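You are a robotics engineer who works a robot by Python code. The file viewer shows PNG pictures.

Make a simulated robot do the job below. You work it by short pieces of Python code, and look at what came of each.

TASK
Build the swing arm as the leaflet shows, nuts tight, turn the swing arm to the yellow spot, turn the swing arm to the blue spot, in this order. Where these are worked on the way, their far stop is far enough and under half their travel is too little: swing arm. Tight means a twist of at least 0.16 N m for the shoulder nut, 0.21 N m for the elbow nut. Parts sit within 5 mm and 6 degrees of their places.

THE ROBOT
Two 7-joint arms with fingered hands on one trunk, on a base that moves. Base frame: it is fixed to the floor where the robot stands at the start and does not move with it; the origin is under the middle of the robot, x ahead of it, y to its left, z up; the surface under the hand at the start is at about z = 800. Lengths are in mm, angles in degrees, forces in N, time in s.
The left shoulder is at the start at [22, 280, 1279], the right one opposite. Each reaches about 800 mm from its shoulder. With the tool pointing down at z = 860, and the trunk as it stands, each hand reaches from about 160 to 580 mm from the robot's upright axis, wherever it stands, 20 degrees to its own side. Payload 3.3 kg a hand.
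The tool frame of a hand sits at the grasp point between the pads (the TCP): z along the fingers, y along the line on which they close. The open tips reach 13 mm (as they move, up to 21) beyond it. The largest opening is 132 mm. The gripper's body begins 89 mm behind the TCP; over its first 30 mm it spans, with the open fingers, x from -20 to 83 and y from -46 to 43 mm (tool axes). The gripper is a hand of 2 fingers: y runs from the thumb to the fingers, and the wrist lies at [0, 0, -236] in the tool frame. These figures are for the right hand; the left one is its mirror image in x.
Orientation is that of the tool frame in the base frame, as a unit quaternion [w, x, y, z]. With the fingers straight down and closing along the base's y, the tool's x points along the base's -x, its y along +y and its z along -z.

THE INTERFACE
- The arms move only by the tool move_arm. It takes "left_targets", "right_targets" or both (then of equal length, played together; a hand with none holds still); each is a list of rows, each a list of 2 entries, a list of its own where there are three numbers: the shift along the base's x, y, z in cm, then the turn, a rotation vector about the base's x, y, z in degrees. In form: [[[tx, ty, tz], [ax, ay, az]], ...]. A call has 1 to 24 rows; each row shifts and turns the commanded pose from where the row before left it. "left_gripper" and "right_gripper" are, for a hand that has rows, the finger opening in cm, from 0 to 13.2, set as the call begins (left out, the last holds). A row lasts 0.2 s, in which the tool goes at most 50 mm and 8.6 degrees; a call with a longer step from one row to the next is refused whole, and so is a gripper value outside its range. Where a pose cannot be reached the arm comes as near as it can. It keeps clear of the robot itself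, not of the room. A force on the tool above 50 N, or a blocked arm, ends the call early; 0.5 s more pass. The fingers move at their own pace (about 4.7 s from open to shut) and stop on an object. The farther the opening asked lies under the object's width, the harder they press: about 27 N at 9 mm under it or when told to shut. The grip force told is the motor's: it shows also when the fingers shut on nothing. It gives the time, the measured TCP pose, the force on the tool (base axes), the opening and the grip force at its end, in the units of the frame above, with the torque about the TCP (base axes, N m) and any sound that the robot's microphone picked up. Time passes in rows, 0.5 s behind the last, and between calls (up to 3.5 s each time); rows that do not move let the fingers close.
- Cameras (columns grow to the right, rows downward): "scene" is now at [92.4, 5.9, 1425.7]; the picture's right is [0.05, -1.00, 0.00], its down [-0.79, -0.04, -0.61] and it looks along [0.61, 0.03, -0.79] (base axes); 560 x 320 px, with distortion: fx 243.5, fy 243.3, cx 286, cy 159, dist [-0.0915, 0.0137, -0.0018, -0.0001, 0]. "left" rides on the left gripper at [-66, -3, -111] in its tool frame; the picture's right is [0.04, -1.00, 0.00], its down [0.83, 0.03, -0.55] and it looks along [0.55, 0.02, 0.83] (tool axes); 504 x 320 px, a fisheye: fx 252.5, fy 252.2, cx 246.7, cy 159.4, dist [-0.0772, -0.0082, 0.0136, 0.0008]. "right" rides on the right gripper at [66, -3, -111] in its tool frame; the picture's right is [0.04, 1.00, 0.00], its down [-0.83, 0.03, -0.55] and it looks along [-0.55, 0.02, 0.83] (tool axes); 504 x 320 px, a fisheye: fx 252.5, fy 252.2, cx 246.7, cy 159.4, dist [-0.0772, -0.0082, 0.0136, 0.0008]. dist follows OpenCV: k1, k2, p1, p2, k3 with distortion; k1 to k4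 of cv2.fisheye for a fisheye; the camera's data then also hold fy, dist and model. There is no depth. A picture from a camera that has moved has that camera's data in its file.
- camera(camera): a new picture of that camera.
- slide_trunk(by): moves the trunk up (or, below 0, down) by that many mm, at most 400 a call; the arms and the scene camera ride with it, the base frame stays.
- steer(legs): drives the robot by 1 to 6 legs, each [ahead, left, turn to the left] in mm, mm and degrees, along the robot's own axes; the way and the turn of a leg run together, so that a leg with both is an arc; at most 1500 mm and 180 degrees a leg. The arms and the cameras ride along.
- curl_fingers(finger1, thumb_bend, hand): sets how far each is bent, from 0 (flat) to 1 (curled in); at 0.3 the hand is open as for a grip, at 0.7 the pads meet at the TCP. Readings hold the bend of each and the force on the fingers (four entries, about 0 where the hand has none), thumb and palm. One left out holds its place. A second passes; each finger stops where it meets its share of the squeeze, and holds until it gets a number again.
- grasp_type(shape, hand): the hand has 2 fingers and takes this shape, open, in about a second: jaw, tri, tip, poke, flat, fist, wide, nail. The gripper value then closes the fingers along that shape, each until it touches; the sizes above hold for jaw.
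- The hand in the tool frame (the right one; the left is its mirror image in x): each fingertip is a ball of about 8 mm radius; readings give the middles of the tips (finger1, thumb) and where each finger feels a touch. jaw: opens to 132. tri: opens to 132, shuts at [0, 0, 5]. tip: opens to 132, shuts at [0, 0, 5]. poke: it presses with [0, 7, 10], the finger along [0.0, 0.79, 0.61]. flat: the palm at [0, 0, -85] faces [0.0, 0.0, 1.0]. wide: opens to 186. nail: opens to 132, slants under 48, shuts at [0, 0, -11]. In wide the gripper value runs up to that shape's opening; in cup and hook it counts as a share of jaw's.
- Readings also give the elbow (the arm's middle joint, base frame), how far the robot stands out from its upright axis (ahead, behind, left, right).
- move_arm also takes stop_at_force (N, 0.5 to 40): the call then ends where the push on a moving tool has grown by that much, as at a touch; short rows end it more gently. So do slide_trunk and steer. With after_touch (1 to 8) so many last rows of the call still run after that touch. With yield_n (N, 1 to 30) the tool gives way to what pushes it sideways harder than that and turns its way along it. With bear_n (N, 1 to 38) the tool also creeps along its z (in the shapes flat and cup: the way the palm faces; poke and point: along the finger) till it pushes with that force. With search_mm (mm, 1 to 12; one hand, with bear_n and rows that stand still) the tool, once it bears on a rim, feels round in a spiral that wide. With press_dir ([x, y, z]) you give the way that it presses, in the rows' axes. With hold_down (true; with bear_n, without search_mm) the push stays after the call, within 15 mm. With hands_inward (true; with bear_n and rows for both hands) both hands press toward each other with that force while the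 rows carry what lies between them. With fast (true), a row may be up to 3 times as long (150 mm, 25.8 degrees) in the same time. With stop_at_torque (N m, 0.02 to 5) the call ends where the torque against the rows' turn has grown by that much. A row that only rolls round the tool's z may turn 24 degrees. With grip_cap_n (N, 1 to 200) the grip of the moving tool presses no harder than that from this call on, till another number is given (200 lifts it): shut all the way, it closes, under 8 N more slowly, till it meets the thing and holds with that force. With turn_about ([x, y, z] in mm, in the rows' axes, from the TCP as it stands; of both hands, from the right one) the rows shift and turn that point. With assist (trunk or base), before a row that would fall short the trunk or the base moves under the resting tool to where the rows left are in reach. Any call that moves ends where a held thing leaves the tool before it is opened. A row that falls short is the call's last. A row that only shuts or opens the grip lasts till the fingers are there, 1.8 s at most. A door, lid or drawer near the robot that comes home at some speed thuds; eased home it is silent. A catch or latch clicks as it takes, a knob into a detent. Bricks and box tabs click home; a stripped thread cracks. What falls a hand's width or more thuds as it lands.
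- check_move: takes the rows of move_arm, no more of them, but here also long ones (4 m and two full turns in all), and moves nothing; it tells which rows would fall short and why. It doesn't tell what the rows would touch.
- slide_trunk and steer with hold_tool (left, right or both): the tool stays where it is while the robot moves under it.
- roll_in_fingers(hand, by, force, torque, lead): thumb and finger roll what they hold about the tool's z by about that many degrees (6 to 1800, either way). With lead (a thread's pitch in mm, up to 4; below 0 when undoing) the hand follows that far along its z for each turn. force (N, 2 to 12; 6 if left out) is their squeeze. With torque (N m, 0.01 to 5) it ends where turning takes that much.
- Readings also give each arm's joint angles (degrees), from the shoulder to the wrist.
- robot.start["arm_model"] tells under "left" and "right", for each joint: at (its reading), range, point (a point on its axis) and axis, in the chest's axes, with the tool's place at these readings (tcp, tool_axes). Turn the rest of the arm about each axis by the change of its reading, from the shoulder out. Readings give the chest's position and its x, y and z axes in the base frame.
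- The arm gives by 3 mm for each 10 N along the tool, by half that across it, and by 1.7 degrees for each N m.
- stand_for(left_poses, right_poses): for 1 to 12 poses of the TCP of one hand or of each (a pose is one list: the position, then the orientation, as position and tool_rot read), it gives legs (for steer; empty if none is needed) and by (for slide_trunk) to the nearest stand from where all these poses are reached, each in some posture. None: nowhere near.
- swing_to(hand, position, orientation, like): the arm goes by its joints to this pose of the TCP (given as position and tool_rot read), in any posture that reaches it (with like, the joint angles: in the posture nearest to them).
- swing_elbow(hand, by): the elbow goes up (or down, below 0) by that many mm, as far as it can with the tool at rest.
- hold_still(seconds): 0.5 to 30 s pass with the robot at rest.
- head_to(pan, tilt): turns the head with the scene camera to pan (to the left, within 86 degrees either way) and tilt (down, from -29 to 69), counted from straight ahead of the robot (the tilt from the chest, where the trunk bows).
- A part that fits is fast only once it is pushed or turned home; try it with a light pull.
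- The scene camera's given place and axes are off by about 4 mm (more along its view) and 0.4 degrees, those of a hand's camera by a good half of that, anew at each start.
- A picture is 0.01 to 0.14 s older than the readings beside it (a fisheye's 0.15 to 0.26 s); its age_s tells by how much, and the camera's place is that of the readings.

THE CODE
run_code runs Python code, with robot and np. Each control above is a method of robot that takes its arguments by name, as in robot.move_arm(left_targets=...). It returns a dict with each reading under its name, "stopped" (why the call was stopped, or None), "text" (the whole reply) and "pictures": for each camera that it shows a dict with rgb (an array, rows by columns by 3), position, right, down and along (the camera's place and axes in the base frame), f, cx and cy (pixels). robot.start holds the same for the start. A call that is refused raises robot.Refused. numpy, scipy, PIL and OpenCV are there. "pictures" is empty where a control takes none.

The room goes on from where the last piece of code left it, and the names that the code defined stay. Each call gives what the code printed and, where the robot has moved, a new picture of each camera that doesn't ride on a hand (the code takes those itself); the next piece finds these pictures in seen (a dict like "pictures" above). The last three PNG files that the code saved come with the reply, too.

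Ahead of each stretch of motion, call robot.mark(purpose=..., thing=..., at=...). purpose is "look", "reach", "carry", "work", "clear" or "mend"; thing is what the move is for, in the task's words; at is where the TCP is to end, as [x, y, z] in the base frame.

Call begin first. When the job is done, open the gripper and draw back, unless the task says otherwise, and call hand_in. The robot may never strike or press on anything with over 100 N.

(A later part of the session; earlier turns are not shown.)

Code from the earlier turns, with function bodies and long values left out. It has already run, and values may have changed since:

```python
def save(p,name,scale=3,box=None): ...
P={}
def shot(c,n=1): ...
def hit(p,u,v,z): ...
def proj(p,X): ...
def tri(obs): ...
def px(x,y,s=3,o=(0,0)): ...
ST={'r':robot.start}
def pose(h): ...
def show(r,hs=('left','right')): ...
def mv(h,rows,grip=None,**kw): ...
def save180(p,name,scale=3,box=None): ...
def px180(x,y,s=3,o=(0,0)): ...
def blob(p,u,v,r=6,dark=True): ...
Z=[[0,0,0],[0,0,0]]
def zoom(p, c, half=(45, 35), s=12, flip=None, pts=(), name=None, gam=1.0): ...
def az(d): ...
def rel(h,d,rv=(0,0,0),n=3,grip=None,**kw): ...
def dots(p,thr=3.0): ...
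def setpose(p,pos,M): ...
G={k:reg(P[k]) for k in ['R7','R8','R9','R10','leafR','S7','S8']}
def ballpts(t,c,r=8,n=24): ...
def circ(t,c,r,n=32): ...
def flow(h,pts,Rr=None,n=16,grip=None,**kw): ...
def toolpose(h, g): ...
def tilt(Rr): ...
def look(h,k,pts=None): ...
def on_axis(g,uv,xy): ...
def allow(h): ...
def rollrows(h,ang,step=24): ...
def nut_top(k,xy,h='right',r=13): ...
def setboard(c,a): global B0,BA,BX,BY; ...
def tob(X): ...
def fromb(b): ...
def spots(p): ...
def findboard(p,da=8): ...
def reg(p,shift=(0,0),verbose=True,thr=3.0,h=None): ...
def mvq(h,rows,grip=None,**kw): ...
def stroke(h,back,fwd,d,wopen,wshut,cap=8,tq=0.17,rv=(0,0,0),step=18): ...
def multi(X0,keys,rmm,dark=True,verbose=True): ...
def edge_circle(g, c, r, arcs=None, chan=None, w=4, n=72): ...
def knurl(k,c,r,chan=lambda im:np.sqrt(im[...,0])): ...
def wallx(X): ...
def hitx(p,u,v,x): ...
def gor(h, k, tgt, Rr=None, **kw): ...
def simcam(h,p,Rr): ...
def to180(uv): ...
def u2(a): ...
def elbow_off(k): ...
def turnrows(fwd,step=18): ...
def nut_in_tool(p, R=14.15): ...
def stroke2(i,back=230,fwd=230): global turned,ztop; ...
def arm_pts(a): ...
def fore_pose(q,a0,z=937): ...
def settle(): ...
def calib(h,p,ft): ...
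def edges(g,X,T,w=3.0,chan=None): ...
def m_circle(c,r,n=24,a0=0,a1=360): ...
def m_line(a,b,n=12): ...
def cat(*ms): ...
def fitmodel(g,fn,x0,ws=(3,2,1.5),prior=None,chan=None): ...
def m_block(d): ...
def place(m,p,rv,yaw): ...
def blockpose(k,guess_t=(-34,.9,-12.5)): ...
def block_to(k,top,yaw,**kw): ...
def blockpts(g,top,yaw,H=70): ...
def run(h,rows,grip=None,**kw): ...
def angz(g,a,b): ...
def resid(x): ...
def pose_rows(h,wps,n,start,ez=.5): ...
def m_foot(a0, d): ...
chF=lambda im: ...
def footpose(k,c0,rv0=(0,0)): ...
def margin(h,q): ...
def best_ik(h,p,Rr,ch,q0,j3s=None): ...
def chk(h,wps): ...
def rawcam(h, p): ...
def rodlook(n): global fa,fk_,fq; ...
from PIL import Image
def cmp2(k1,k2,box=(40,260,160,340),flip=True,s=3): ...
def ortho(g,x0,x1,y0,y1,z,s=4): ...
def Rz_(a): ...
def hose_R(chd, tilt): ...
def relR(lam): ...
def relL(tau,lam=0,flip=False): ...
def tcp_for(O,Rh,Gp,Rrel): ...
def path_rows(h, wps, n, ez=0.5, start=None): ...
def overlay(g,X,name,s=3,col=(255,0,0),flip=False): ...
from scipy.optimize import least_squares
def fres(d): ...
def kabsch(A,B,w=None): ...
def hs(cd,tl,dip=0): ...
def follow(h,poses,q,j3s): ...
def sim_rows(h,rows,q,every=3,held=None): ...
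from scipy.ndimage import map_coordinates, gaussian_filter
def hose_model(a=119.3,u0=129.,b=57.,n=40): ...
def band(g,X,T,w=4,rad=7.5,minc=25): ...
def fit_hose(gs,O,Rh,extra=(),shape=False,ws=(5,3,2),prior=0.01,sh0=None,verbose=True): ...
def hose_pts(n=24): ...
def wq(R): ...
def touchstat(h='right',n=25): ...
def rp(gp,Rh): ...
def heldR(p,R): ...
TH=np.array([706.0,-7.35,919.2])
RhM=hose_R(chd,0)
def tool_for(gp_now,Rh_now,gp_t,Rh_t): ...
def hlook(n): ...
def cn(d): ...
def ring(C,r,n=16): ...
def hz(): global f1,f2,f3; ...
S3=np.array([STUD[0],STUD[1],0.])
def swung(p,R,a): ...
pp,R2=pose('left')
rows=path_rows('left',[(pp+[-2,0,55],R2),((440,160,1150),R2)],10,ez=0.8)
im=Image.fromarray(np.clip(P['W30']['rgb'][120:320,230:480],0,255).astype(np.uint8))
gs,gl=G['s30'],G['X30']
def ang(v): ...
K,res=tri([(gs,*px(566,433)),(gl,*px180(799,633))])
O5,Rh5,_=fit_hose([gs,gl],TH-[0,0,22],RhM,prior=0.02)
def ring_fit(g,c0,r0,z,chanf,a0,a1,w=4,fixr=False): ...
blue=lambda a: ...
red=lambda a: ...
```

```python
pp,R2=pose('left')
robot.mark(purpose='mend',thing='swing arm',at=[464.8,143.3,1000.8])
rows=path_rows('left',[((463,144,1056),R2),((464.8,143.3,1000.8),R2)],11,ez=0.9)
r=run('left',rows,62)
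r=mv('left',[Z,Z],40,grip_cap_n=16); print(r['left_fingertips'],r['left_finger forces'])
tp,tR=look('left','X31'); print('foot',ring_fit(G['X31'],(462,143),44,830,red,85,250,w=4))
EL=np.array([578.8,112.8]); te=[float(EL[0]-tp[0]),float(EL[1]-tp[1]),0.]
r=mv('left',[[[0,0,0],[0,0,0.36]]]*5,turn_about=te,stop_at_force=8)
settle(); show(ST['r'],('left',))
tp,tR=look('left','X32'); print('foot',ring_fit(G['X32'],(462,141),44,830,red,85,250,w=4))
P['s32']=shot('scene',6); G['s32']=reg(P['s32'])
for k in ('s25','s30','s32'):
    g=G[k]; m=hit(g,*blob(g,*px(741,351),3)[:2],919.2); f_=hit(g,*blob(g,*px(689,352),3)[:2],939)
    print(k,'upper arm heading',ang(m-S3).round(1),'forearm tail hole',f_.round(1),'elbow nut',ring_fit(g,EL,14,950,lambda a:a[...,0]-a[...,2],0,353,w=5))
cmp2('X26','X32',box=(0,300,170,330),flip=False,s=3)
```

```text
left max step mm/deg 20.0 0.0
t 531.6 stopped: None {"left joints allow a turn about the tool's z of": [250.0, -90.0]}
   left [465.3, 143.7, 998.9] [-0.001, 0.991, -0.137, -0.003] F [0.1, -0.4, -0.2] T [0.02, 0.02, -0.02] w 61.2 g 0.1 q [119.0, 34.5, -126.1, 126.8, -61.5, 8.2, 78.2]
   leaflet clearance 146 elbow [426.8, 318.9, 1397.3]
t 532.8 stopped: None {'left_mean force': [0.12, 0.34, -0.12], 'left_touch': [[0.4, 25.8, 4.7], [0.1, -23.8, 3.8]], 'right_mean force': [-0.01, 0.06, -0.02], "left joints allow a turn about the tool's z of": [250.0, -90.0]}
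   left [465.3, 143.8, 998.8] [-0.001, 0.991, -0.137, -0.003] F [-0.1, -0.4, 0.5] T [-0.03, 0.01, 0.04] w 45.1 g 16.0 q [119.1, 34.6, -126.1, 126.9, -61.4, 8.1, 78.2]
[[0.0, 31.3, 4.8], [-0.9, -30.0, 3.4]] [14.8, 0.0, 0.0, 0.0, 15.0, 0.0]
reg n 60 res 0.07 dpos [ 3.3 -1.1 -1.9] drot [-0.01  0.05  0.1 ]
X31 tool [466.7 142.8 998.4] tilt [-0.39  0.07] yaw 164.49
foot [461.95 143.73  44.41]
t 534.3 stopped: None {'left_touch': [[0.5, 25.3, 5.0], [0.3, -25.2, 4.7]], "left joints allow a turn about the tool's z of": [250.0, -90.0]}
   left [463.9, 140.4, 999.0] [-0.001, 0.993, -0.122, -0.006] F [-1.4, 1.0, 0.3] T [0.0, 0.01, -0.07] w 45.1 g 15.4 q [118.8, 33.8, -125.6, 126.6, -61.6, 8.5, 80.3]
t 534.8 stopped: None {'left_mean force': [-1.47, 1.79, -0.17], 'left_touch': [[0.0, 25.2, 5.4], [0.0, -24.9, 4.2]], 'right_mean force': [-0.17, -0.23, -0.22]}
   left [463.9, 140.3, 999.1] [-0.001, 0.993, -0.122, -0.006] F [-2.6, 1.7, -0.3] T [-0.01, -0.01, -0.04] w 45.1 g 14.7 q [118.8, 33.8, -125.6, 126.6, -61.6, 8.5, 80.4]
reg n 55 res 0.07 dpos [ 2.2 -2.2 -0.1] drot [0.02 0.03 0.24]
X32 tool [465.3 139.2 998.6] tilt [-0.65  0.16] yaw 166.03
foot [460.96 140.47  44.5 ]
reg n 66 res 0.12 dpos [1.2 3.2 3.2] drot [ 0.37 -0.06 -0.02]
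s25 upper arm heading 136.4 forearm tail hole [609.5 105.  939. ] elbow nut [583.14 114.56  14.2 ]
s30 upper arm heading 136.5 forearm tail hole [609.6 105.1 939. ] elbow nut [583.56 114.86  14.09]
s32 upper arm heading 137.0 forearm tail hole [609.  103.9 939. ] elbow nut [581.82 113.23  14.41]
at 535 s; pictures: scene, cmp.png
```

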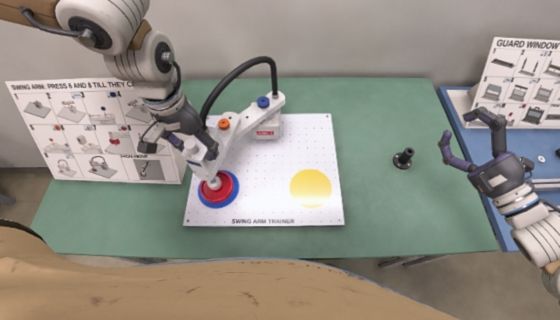

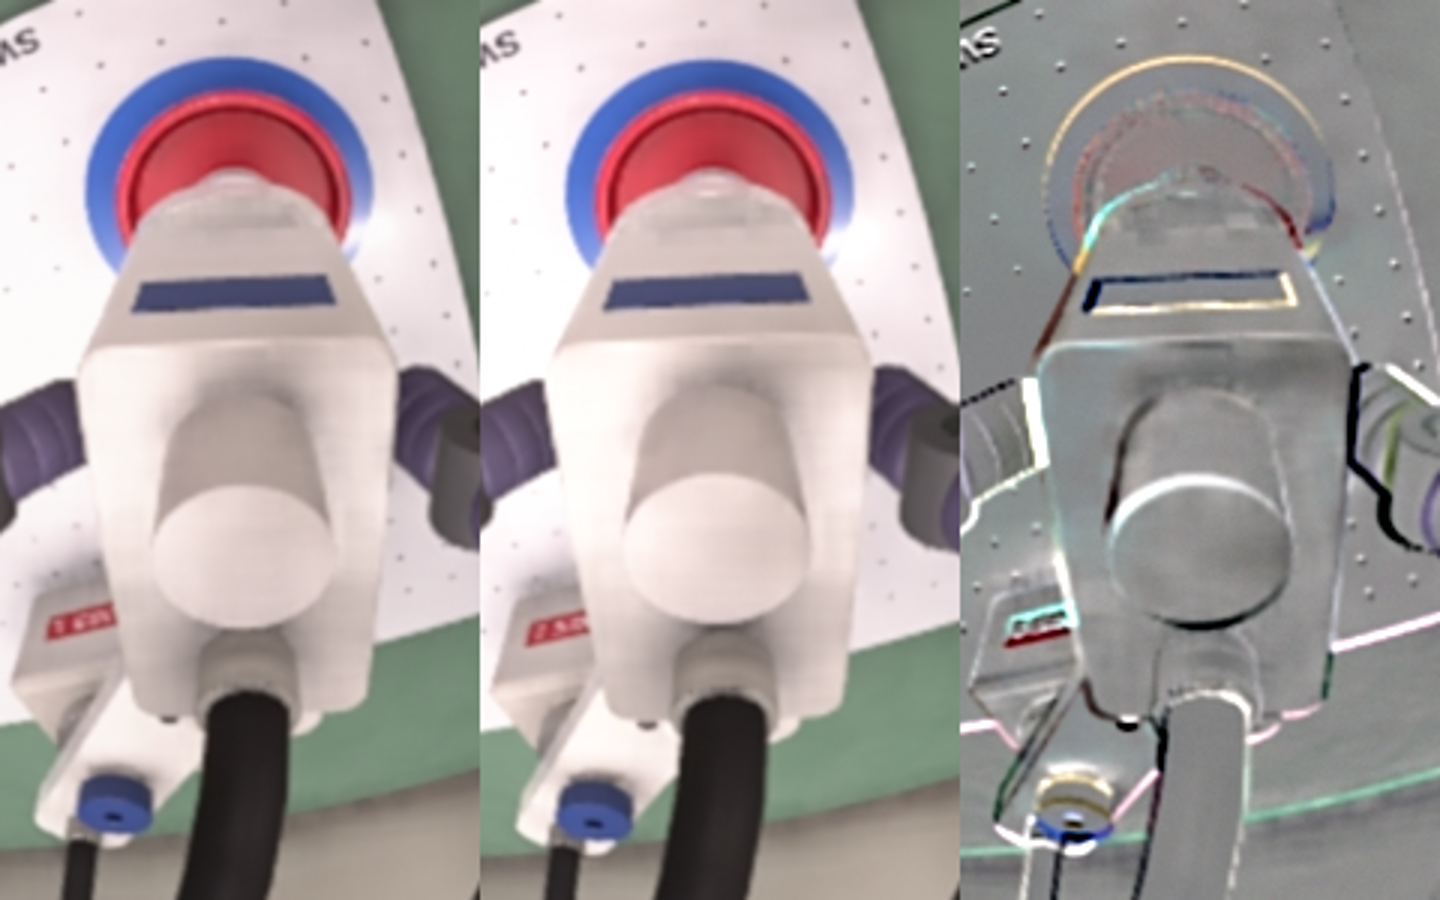

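```python
r=mv('left',[[[0.012,0.0,0],[0,0,0.25]]]*4,stop_at_force=8)
settle(); show(ST['r'],('left',))
tp,tR=look('left','X33'); print('foot',ring_fit(G['X33'],(462,141),44,830,red,85,250,w=4))
P['s33']=shot('scene',8); G['s33']=reg(P['s33']); G['s28']=reg(P['s28'])
for k in ('s25','s30','s32','s33'):
    g=G[k]; m=hit(g,*blob(g,*px(741,351),3)[:2],919.2); f_=hit(g,*blob(g,*px(689,352),3)[:2],939)
    print(k,'upper arm heading',ang(m-S3).round(1),'forearm tail hole',f_.round(1),'elbow nut',ring_fit(g,EL,14,950,lambda a:a[...,0]-a[...,2],0,353,w=5))
g=G['s28']; print('at yellow',ang(hit(g,*blob(g,*px(808,364),3)[:2],919.2)-S3))
cmp2('X32','X33',box=(0,300,170,330),flip=False,s=3)
```

```text
t 535.9 stopped: None {'left_touch': [[0.7, 25.7, 5.8], [0.1, -23.9, 3.8]], "left joints allow a turn about the tool's z of": [250.0, -90.0]}
   left [463.7, 140.1, 998.9] [-0.001, 0.993, -0.115, -0.004] F [-2.5, 0.6, -0.2] T [0.0, -0.01, -0.17] w 45.1 g 15.5 q [118.7, 33.8, -125.5, 126.8, -61.6, 8.2, 81.4]
t 536.4 stopped: None {'left_mean force': [-1.6, 0.92, 0.43], 'left_touch': [[0.3, 25.4, 5.1], [-0.1, -23.8, 4.3]], 'right_mean force': [0.32, 0.31, -0.18]}
   left [463.6, 140.1, 998.9] [0.0, 0.993, -0.116, -0.004] F [-2.1, 0.4, 1.2] T [-0.02, -0.01, -0.17] w 45.1 g 15.5 q [118.7, 33.8, -125.5, 126.9, -61.6, 8.2, 81.4]
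reg n 56 res 0.09 dpos [ 2.3 -1.2 -0.6] drot [-0.03 -0.04  0.35]
X33 tool [464.9 139.2 998.4] tilt [-0.4   0.13] yaw 166.89
foot [460.77 140.22  44.45]
reg n 66 res 0.1 dpos [1.7 4.  3.6] drot [ 0.3  -0.02 -0.01]
reg n 68 res 0.12 dpos [1.1 0.7 3.3] drot [ 0.53 -0.09  0.08]
s25 upper arm heading 136.4 forearm tail hole [609.5 105.  939. ] elbow nut [583.14 114.56  14.2 ]
s30 upper arm heading 136.5 forearm tail hole [609.6 105.1 939. ] elbow nut [583.56 114.86  14.09]
s32 upper arm heading 137.0 forearm tail hole [609.  103.9 939. ] elbow nut [581.82 113.23  14.41]
s33 upper arm heading 137.0 forearm tail hole [608.8 103.9 939. ] elbow nut [581.76 113.26  14.18]
at yellow 201.18704640670703
at 536 s; pictures: scene, cmp.png
```

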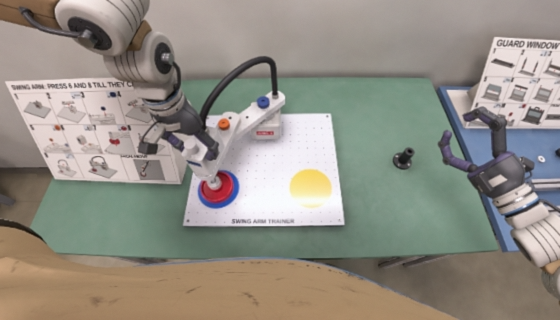

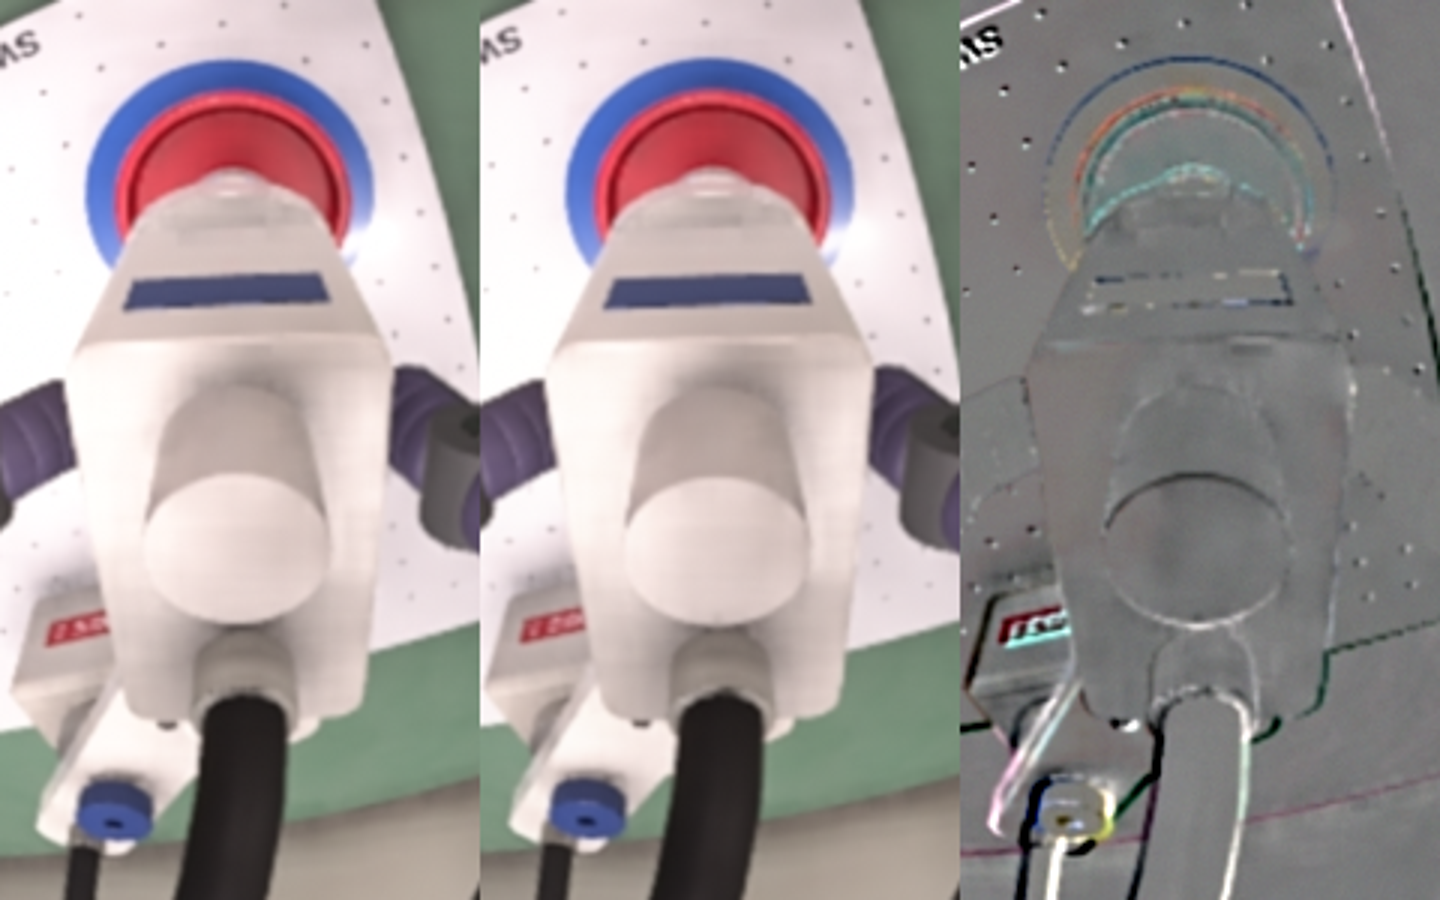

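```python
def arc_rows(tp,total,n,dyaw=0.,dr=0.,ez=0.85):
    u=np.linspace(0,1,n+1); u=(1-ez)*u+ez*(3*u**2-2*u**3); v=(tp-S3)*[1,1,0]; L=np.linalg.norm(v)
    X=np.array([Rz_(total*k).apply(v)*(1+dr*k/L) for k in u]); Y=total*u+dyaw*np.minimum(1,np.arange(n+1)/3)
    return [[[float(x) for x in (X[i+1]-X[i])/10],[0,0,float(Y[i+1]-Y[i])]] for i in range(n)]
robot.mark(purpose='mend',thing='swing arm',at=[480.,-119.,999.])
rows=arc_rows(tp,64.2,22,dyaw=-0.9,dr=0.2)
r=run('left',rows); settle(); show(ST['r'],('left',))
def ylook(k):
    tp,tR=look('left',k); f=ring_fit(G[k],(477,-116),44.5,830,lambda a:a[...,0]-a[...,1],150,315,w=5)
    P['s'+k]=shot('scene',8); g=G['s'+k]=reg(P['s'+k]); e=ring_fit(g,(556,-24),14,950,lambda a:a[...,0]-a[...,2],0,353,w=6)
    ym=np.mean(ST['r']['left_touch'],0)[1]; b=tp+tR.apply([0,ym,0])
    print('foot',f,'az',ang(f-S3).round(2),'block az',ang(b-S3).round(2),'elbow nut',e,'mid hole',ang(hit(g,*blob(g,*px(808,364),3)[:2],919.2)-S3).round(2)); return tp
tp=ylook('X34'); print('first time: elbow nut',ring_fit(G['s28'],(556,-24),14,950,lambda a:a[...,0]-a[...,2],0,353,w=6))
```

```text
t 541.8 stopped: None {'left_touch': [[-0.6, 25.8, 4.9], [0.1, -23.7, 3.8]], "left joints allow a turn about the tool's z of": [70.0, -30.0]}
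   left [478.2, -114.6, 1000.2] [0.0, 0.905, 0.425, -0.004] F [-2.2, -1.3, -0.2] T [-0.03, -0.05, -0.04] w 45.1 g 15.1 q [108.2, -12.0, -112.0, 81.6, -66.6, 21.1, 152.1]
   leaflet clearance 338 elbow [435.4, 84.2, 1365.0]
t 542.3 stopped: None {'left_mean force': [-1.12, -1.06, 0.37], 'left_touch': [[0.0, 26.3, 4.9], [-0.3, -23.8, 3.9]], 'right_mean force': [0.15, -0.22, 0.17]}
   left [478.2, -114.5, 1000.1] [-0.001, 0.905, 0.425, -0.004] F [-1.7, -1.7, 0.8] T [-0.04, 0.01, -0.03] w 45.1 g 15.3 q [108.2, -12.0, -112.0, 81.6, -66.6, 21.1, 152.0]
reg n 66 res 0.08 dpos [ 2.4  0.5 -1.2] drot [-0.02 -0.06  0.29]
X34 tool [ 478.9 -113.1  998.5] tilt [-0.29 -0.1 ] yaw -129.4
reg n 70 res 0.1 dpos [2.2 3.1 6. ] drot [ 0.33  0.08 -0.01]
foot [ 478.32 -116.43   44.79] az 215.59 block az 215.3 elbow nut [556.3  -22.07  14.75] mid hole 201.03
first time: elbow nut [556.09 -24.18  14.93]
at 542 s; pictures: scene
```

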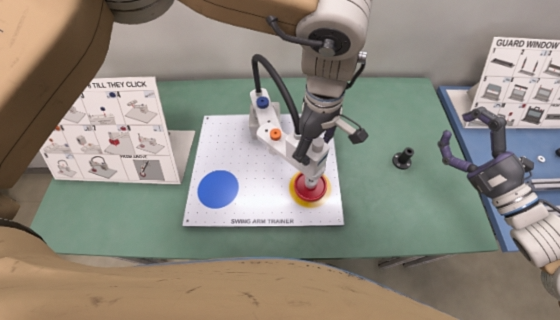

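```python
robot.mark(purpose='mend',thing='swing arm',at=[464.,140.,999.])
rows=arc_rows(tp,-64.3,22,dr=0.2,ez=0.95)
r=run('left',rows); settle(); show(ST['r'],('left',))
tp,tR=look('left','X35'); f=ring_fit(G['X35'],(462,140),44.5,830,red,85,250,w=4)
ym=np.mean(ST['r']['left_touch'],0)[1]; b=tp+tR.apply([0,ym,0])
P['s35']=shot('scene',8); g=G['s35']=reg(P['s35'])
print('foot',f,'az',ang(f-S3).round(2),'block az',ang(b-S3).round(2),'elbow nut',ring_fit(g,EL,14,950,lambda a:a[...,0]-a[...,2],0,353,w=5),'mid',ang(hit(g,*blob(g,*px(741,351),3)[:2],919.2)-S3).round(2))
```

```text
t 547.0 stopped: None {'left_touch': [[-0.4, 26.2, 5.9], [-0.6, -24.2, 4.3]], "left joints allow a turn about the tool's z of": [250.0, -90.0]}
   left [465.6, 140.6, 1000.2] [0.0, 0.993, -0.121, -0.005] F [-1.5, -1.7, 0.2] T [-0.02, 0.03, -0.03] w 45.1 g 15.0 q [119.1, 34.0, -126.1, 126.5, -61.2, 8.5, 80.2]
   leaflet clearance 147 elbow [424.0, 316.0, 1395.9]
t 547.5 stopped: None {'left_mean force': [-0.4, -1.22, 0.33], 'left_touch': [[1.1, 26.1, 5.4], [-0.5, -23.4, 3.6]], 'right_mean force': [-0.4, 0.02, -0.12]}
   left [465.5, 140.6, 1000.2] [-0.001, 0.993, -0.12, -0.005] F [0.9, -0.1, -0.2] T [-0.05, 0.02, -0.09] w 45.1 g 14.9 q [119.1, 33.9, -126.1, 126.6, -61.2, 8.5, 80.4]
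reg n 50 res 0.07 dpos [ 3.2 -1.9 -1.4] drot [-0.06  0.04  0.27]
X35 tool [466.3 140.2 999. ] tilt [-0.5  0.1] yaw 166.32
reg n 66 res 0.12 dpos [-0.2  0.9  2.8] drot [ 0.55 -0.19  0.02]
foot [460.92 139.56  44.5 ] az 151.34 block az 150.89 elbow nut [583.64 114.41  14.28] mid 136.4
at 548 s; pictures: scene
```

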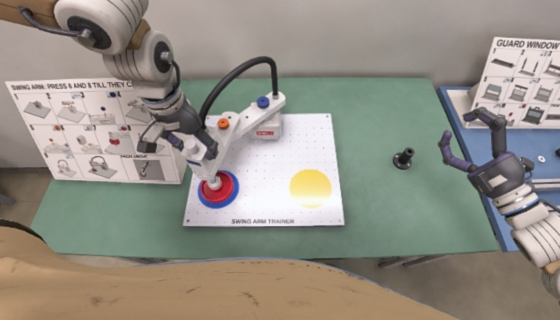

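```python
pp,R2=pose('left')
robot.mark(purpose='clear',thing='swing arm',at=[435.,165.,1160.])
r=mv('left',[Z],70,grip_cap_n=200)
rows=path_rows('left',[(pp+[-2,0,55],R2),((435,165,1160),R2)],10,ez=0.8)
r=run('left',rows); settle()
tp,tR=look('left','X36'); save180(G['X36'],'X36.png',3)
P['s36']=shot('scene',8); g=G['s36']=reg(P['s36']); save(g,'s36.png',3)
f=ring_fit(G['X36'],(462,140),44.5,830,red,85,250,w=4)
print('foot',f,'off spot',np.linalg.norm(f[:2]-[461.5,138.8]).round(1),'mid',ang(hit(g,*blob(g,*px(741,351),3)[:2],919.2)-S3).round(2))
O5,Rh5,_=fit_hose([g,G['X36']],TH-[0,0,18],RhM,prior=0.02)
P['W36']=shot('right',5); im=Image.fromarray(np.clip(P['W36']['rgb'][140:300,240:370],0,255).astype(np.uint8)); im.resize((910,1120),Image.BICUBIC).rotate(-90,expand=True).save('W36.png')
```

```text
t 549.3 stopped: None {'left_mean force': [-0.05, -0.35, -0.01], 'right_mean force': [0.04, -0.21, -0.11], "left joints allow a turn about the tool's z of": [250.0, -90.0]}
   left [465.6, 140.4, 1000.0] [-0.001, 0.993, -0.12, -0.005] F [0.5, 0.0, 0.5] T [-0.02, 0.0, -0.04] w 69.9 g 0.1 q [119.0, 33.8, -126.1, 126.5, -61.2, 8.5, 80.5]
left max step mm/deg 22.9 0.0
t 551.8 stopped: None {"left joints allow a turn about the tool's z of": [250.0, -90.0]}
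   left [433.6, 162.7, 1159.9] [-0.001, 0.993, -0.12, -0.004] F [0.0, -0.7, 0.0] T [-0.02, -0.02, -0.02] w 69.9 g 0.1 q [147.3, 41.0, -117.3, 131.1, -72.5, 39.6, 79.1]
   leaflet clearance 244 elbow [337.7, 357.7, 1479.1]
reg n 73 res 0.13 dpos [ 1.9 -1.7 -0.2] drot [-0.03  0.03  0.25]
X36 tool [ 435.3  163.4 1160. ] tilt [-0.52  0.2 ] yaw 166.44
reg n 67 res 0.1 dpos [1.1 1.6 3.3] drot [ 0.5  -0.07  0.01]
foot [460.47 140.02  44.54] off spot 1.6 mid 136.44
n [50, 22] res 0.05 rad [np.float64(7.4), np.float64(7.51)] shape [119.2 121.   66. ] 
  long tip [705.6  -7.9 901.2] short tip [510.7 128.8 993. ] apex [ 608.8   60.5 1088.6] c [-0.819  0.573  0.004] u [0.005 0.001 1.   ]
at 552 s; pictures: scene, X36.png, s36.png, W36.png
```

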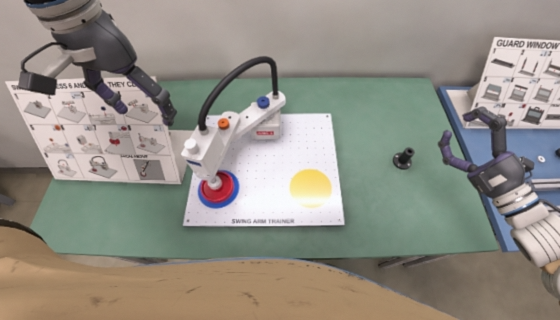

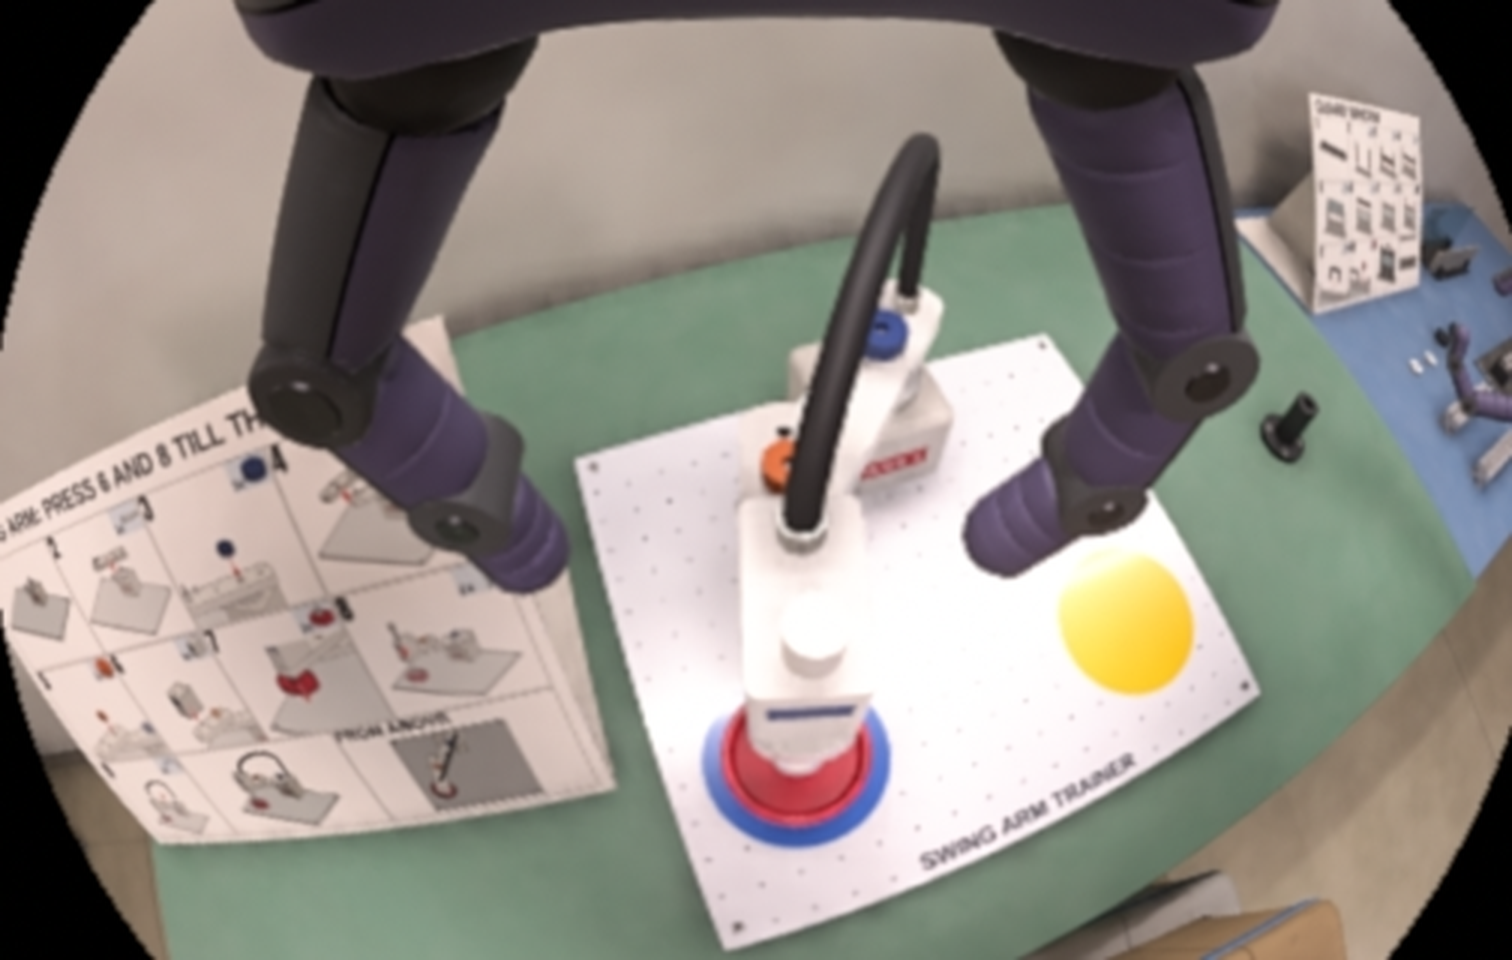

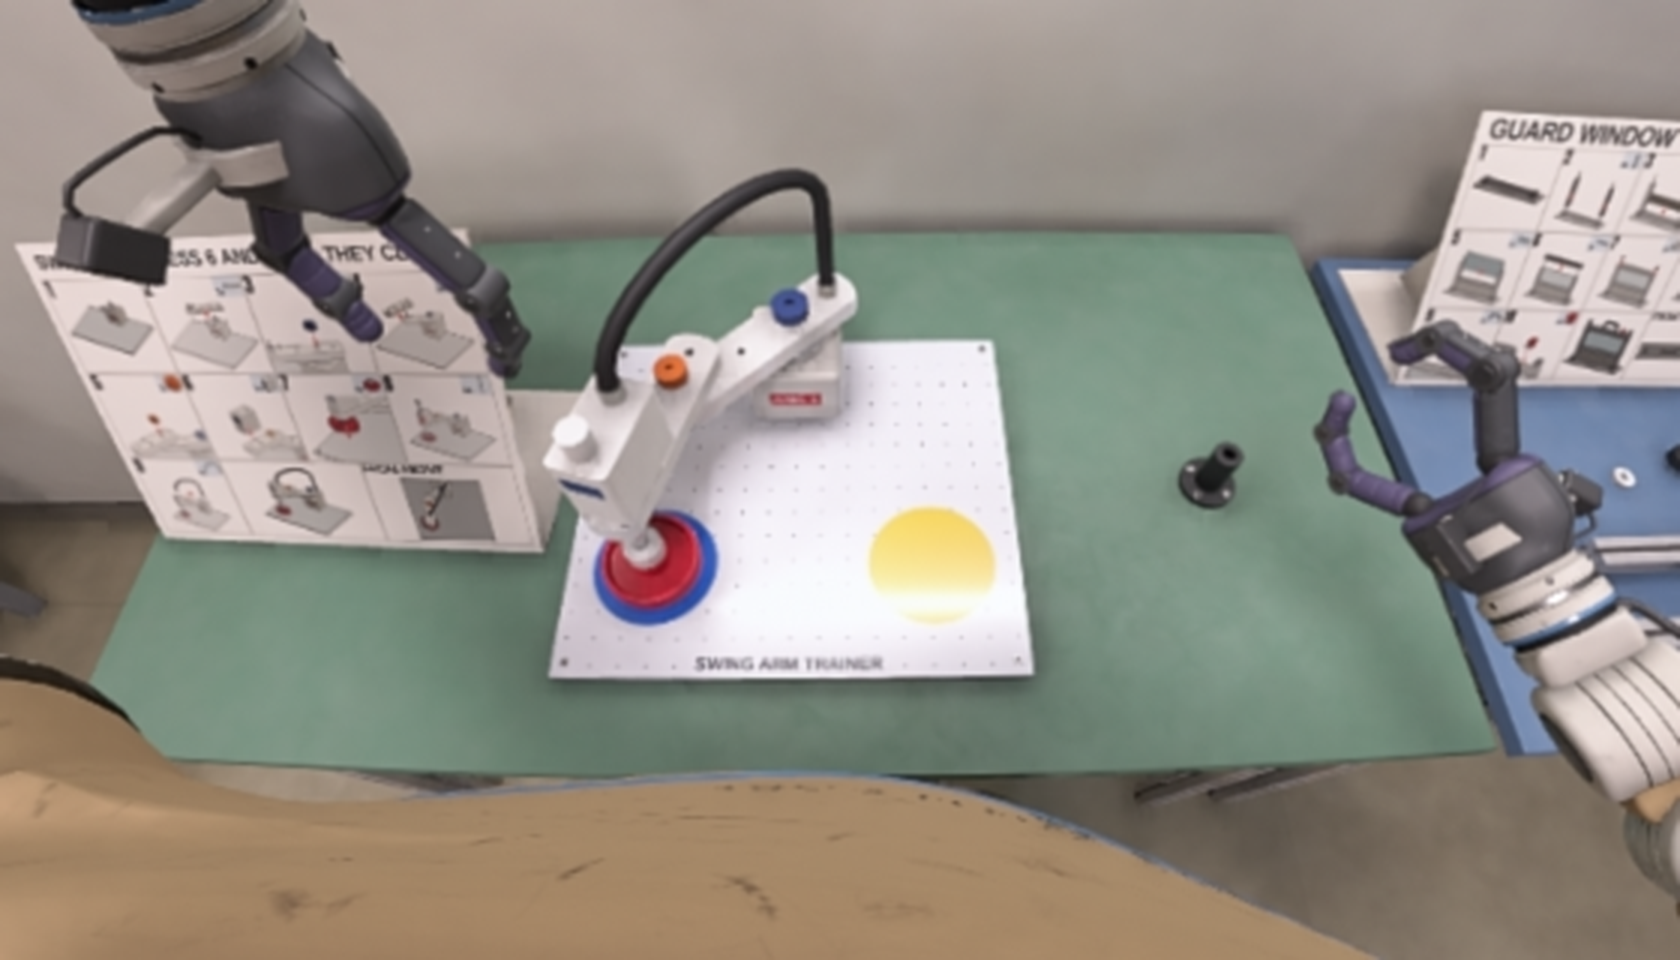

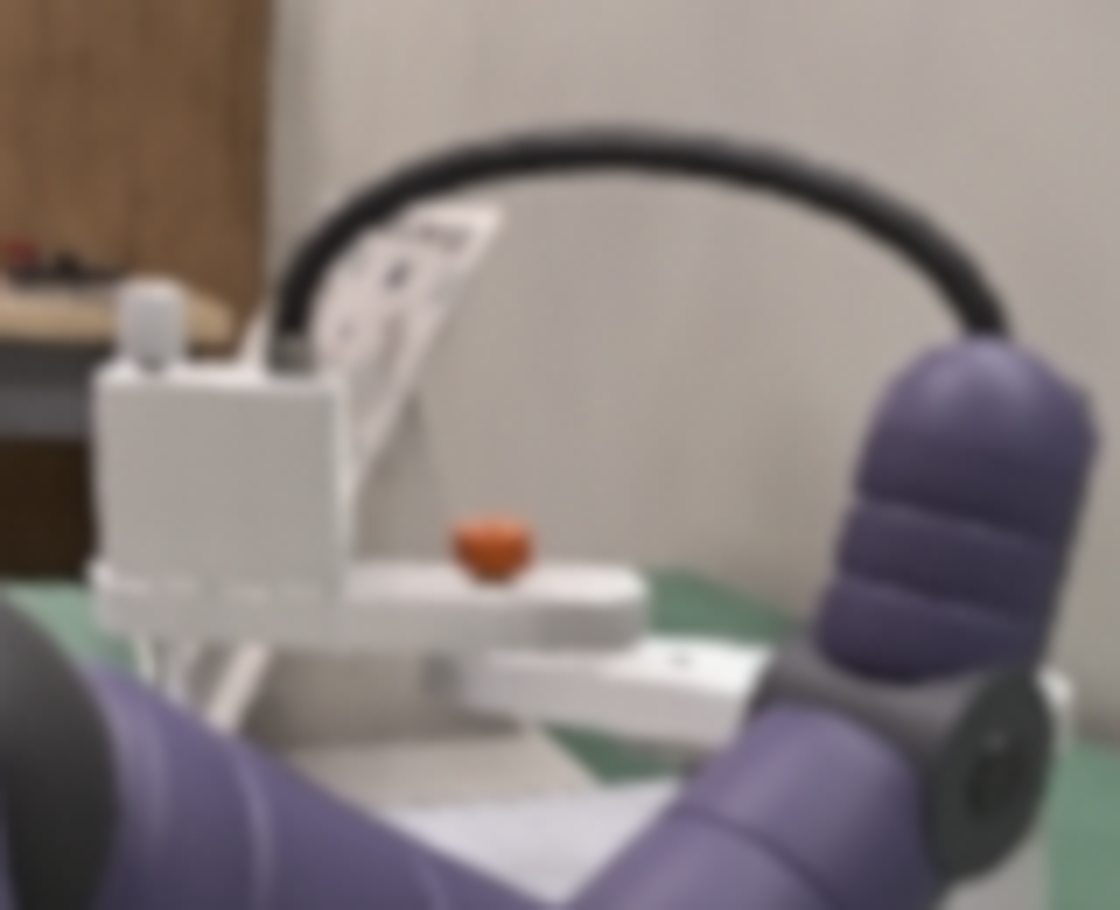

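Request:
hand_in()

```text
Handed in.
```

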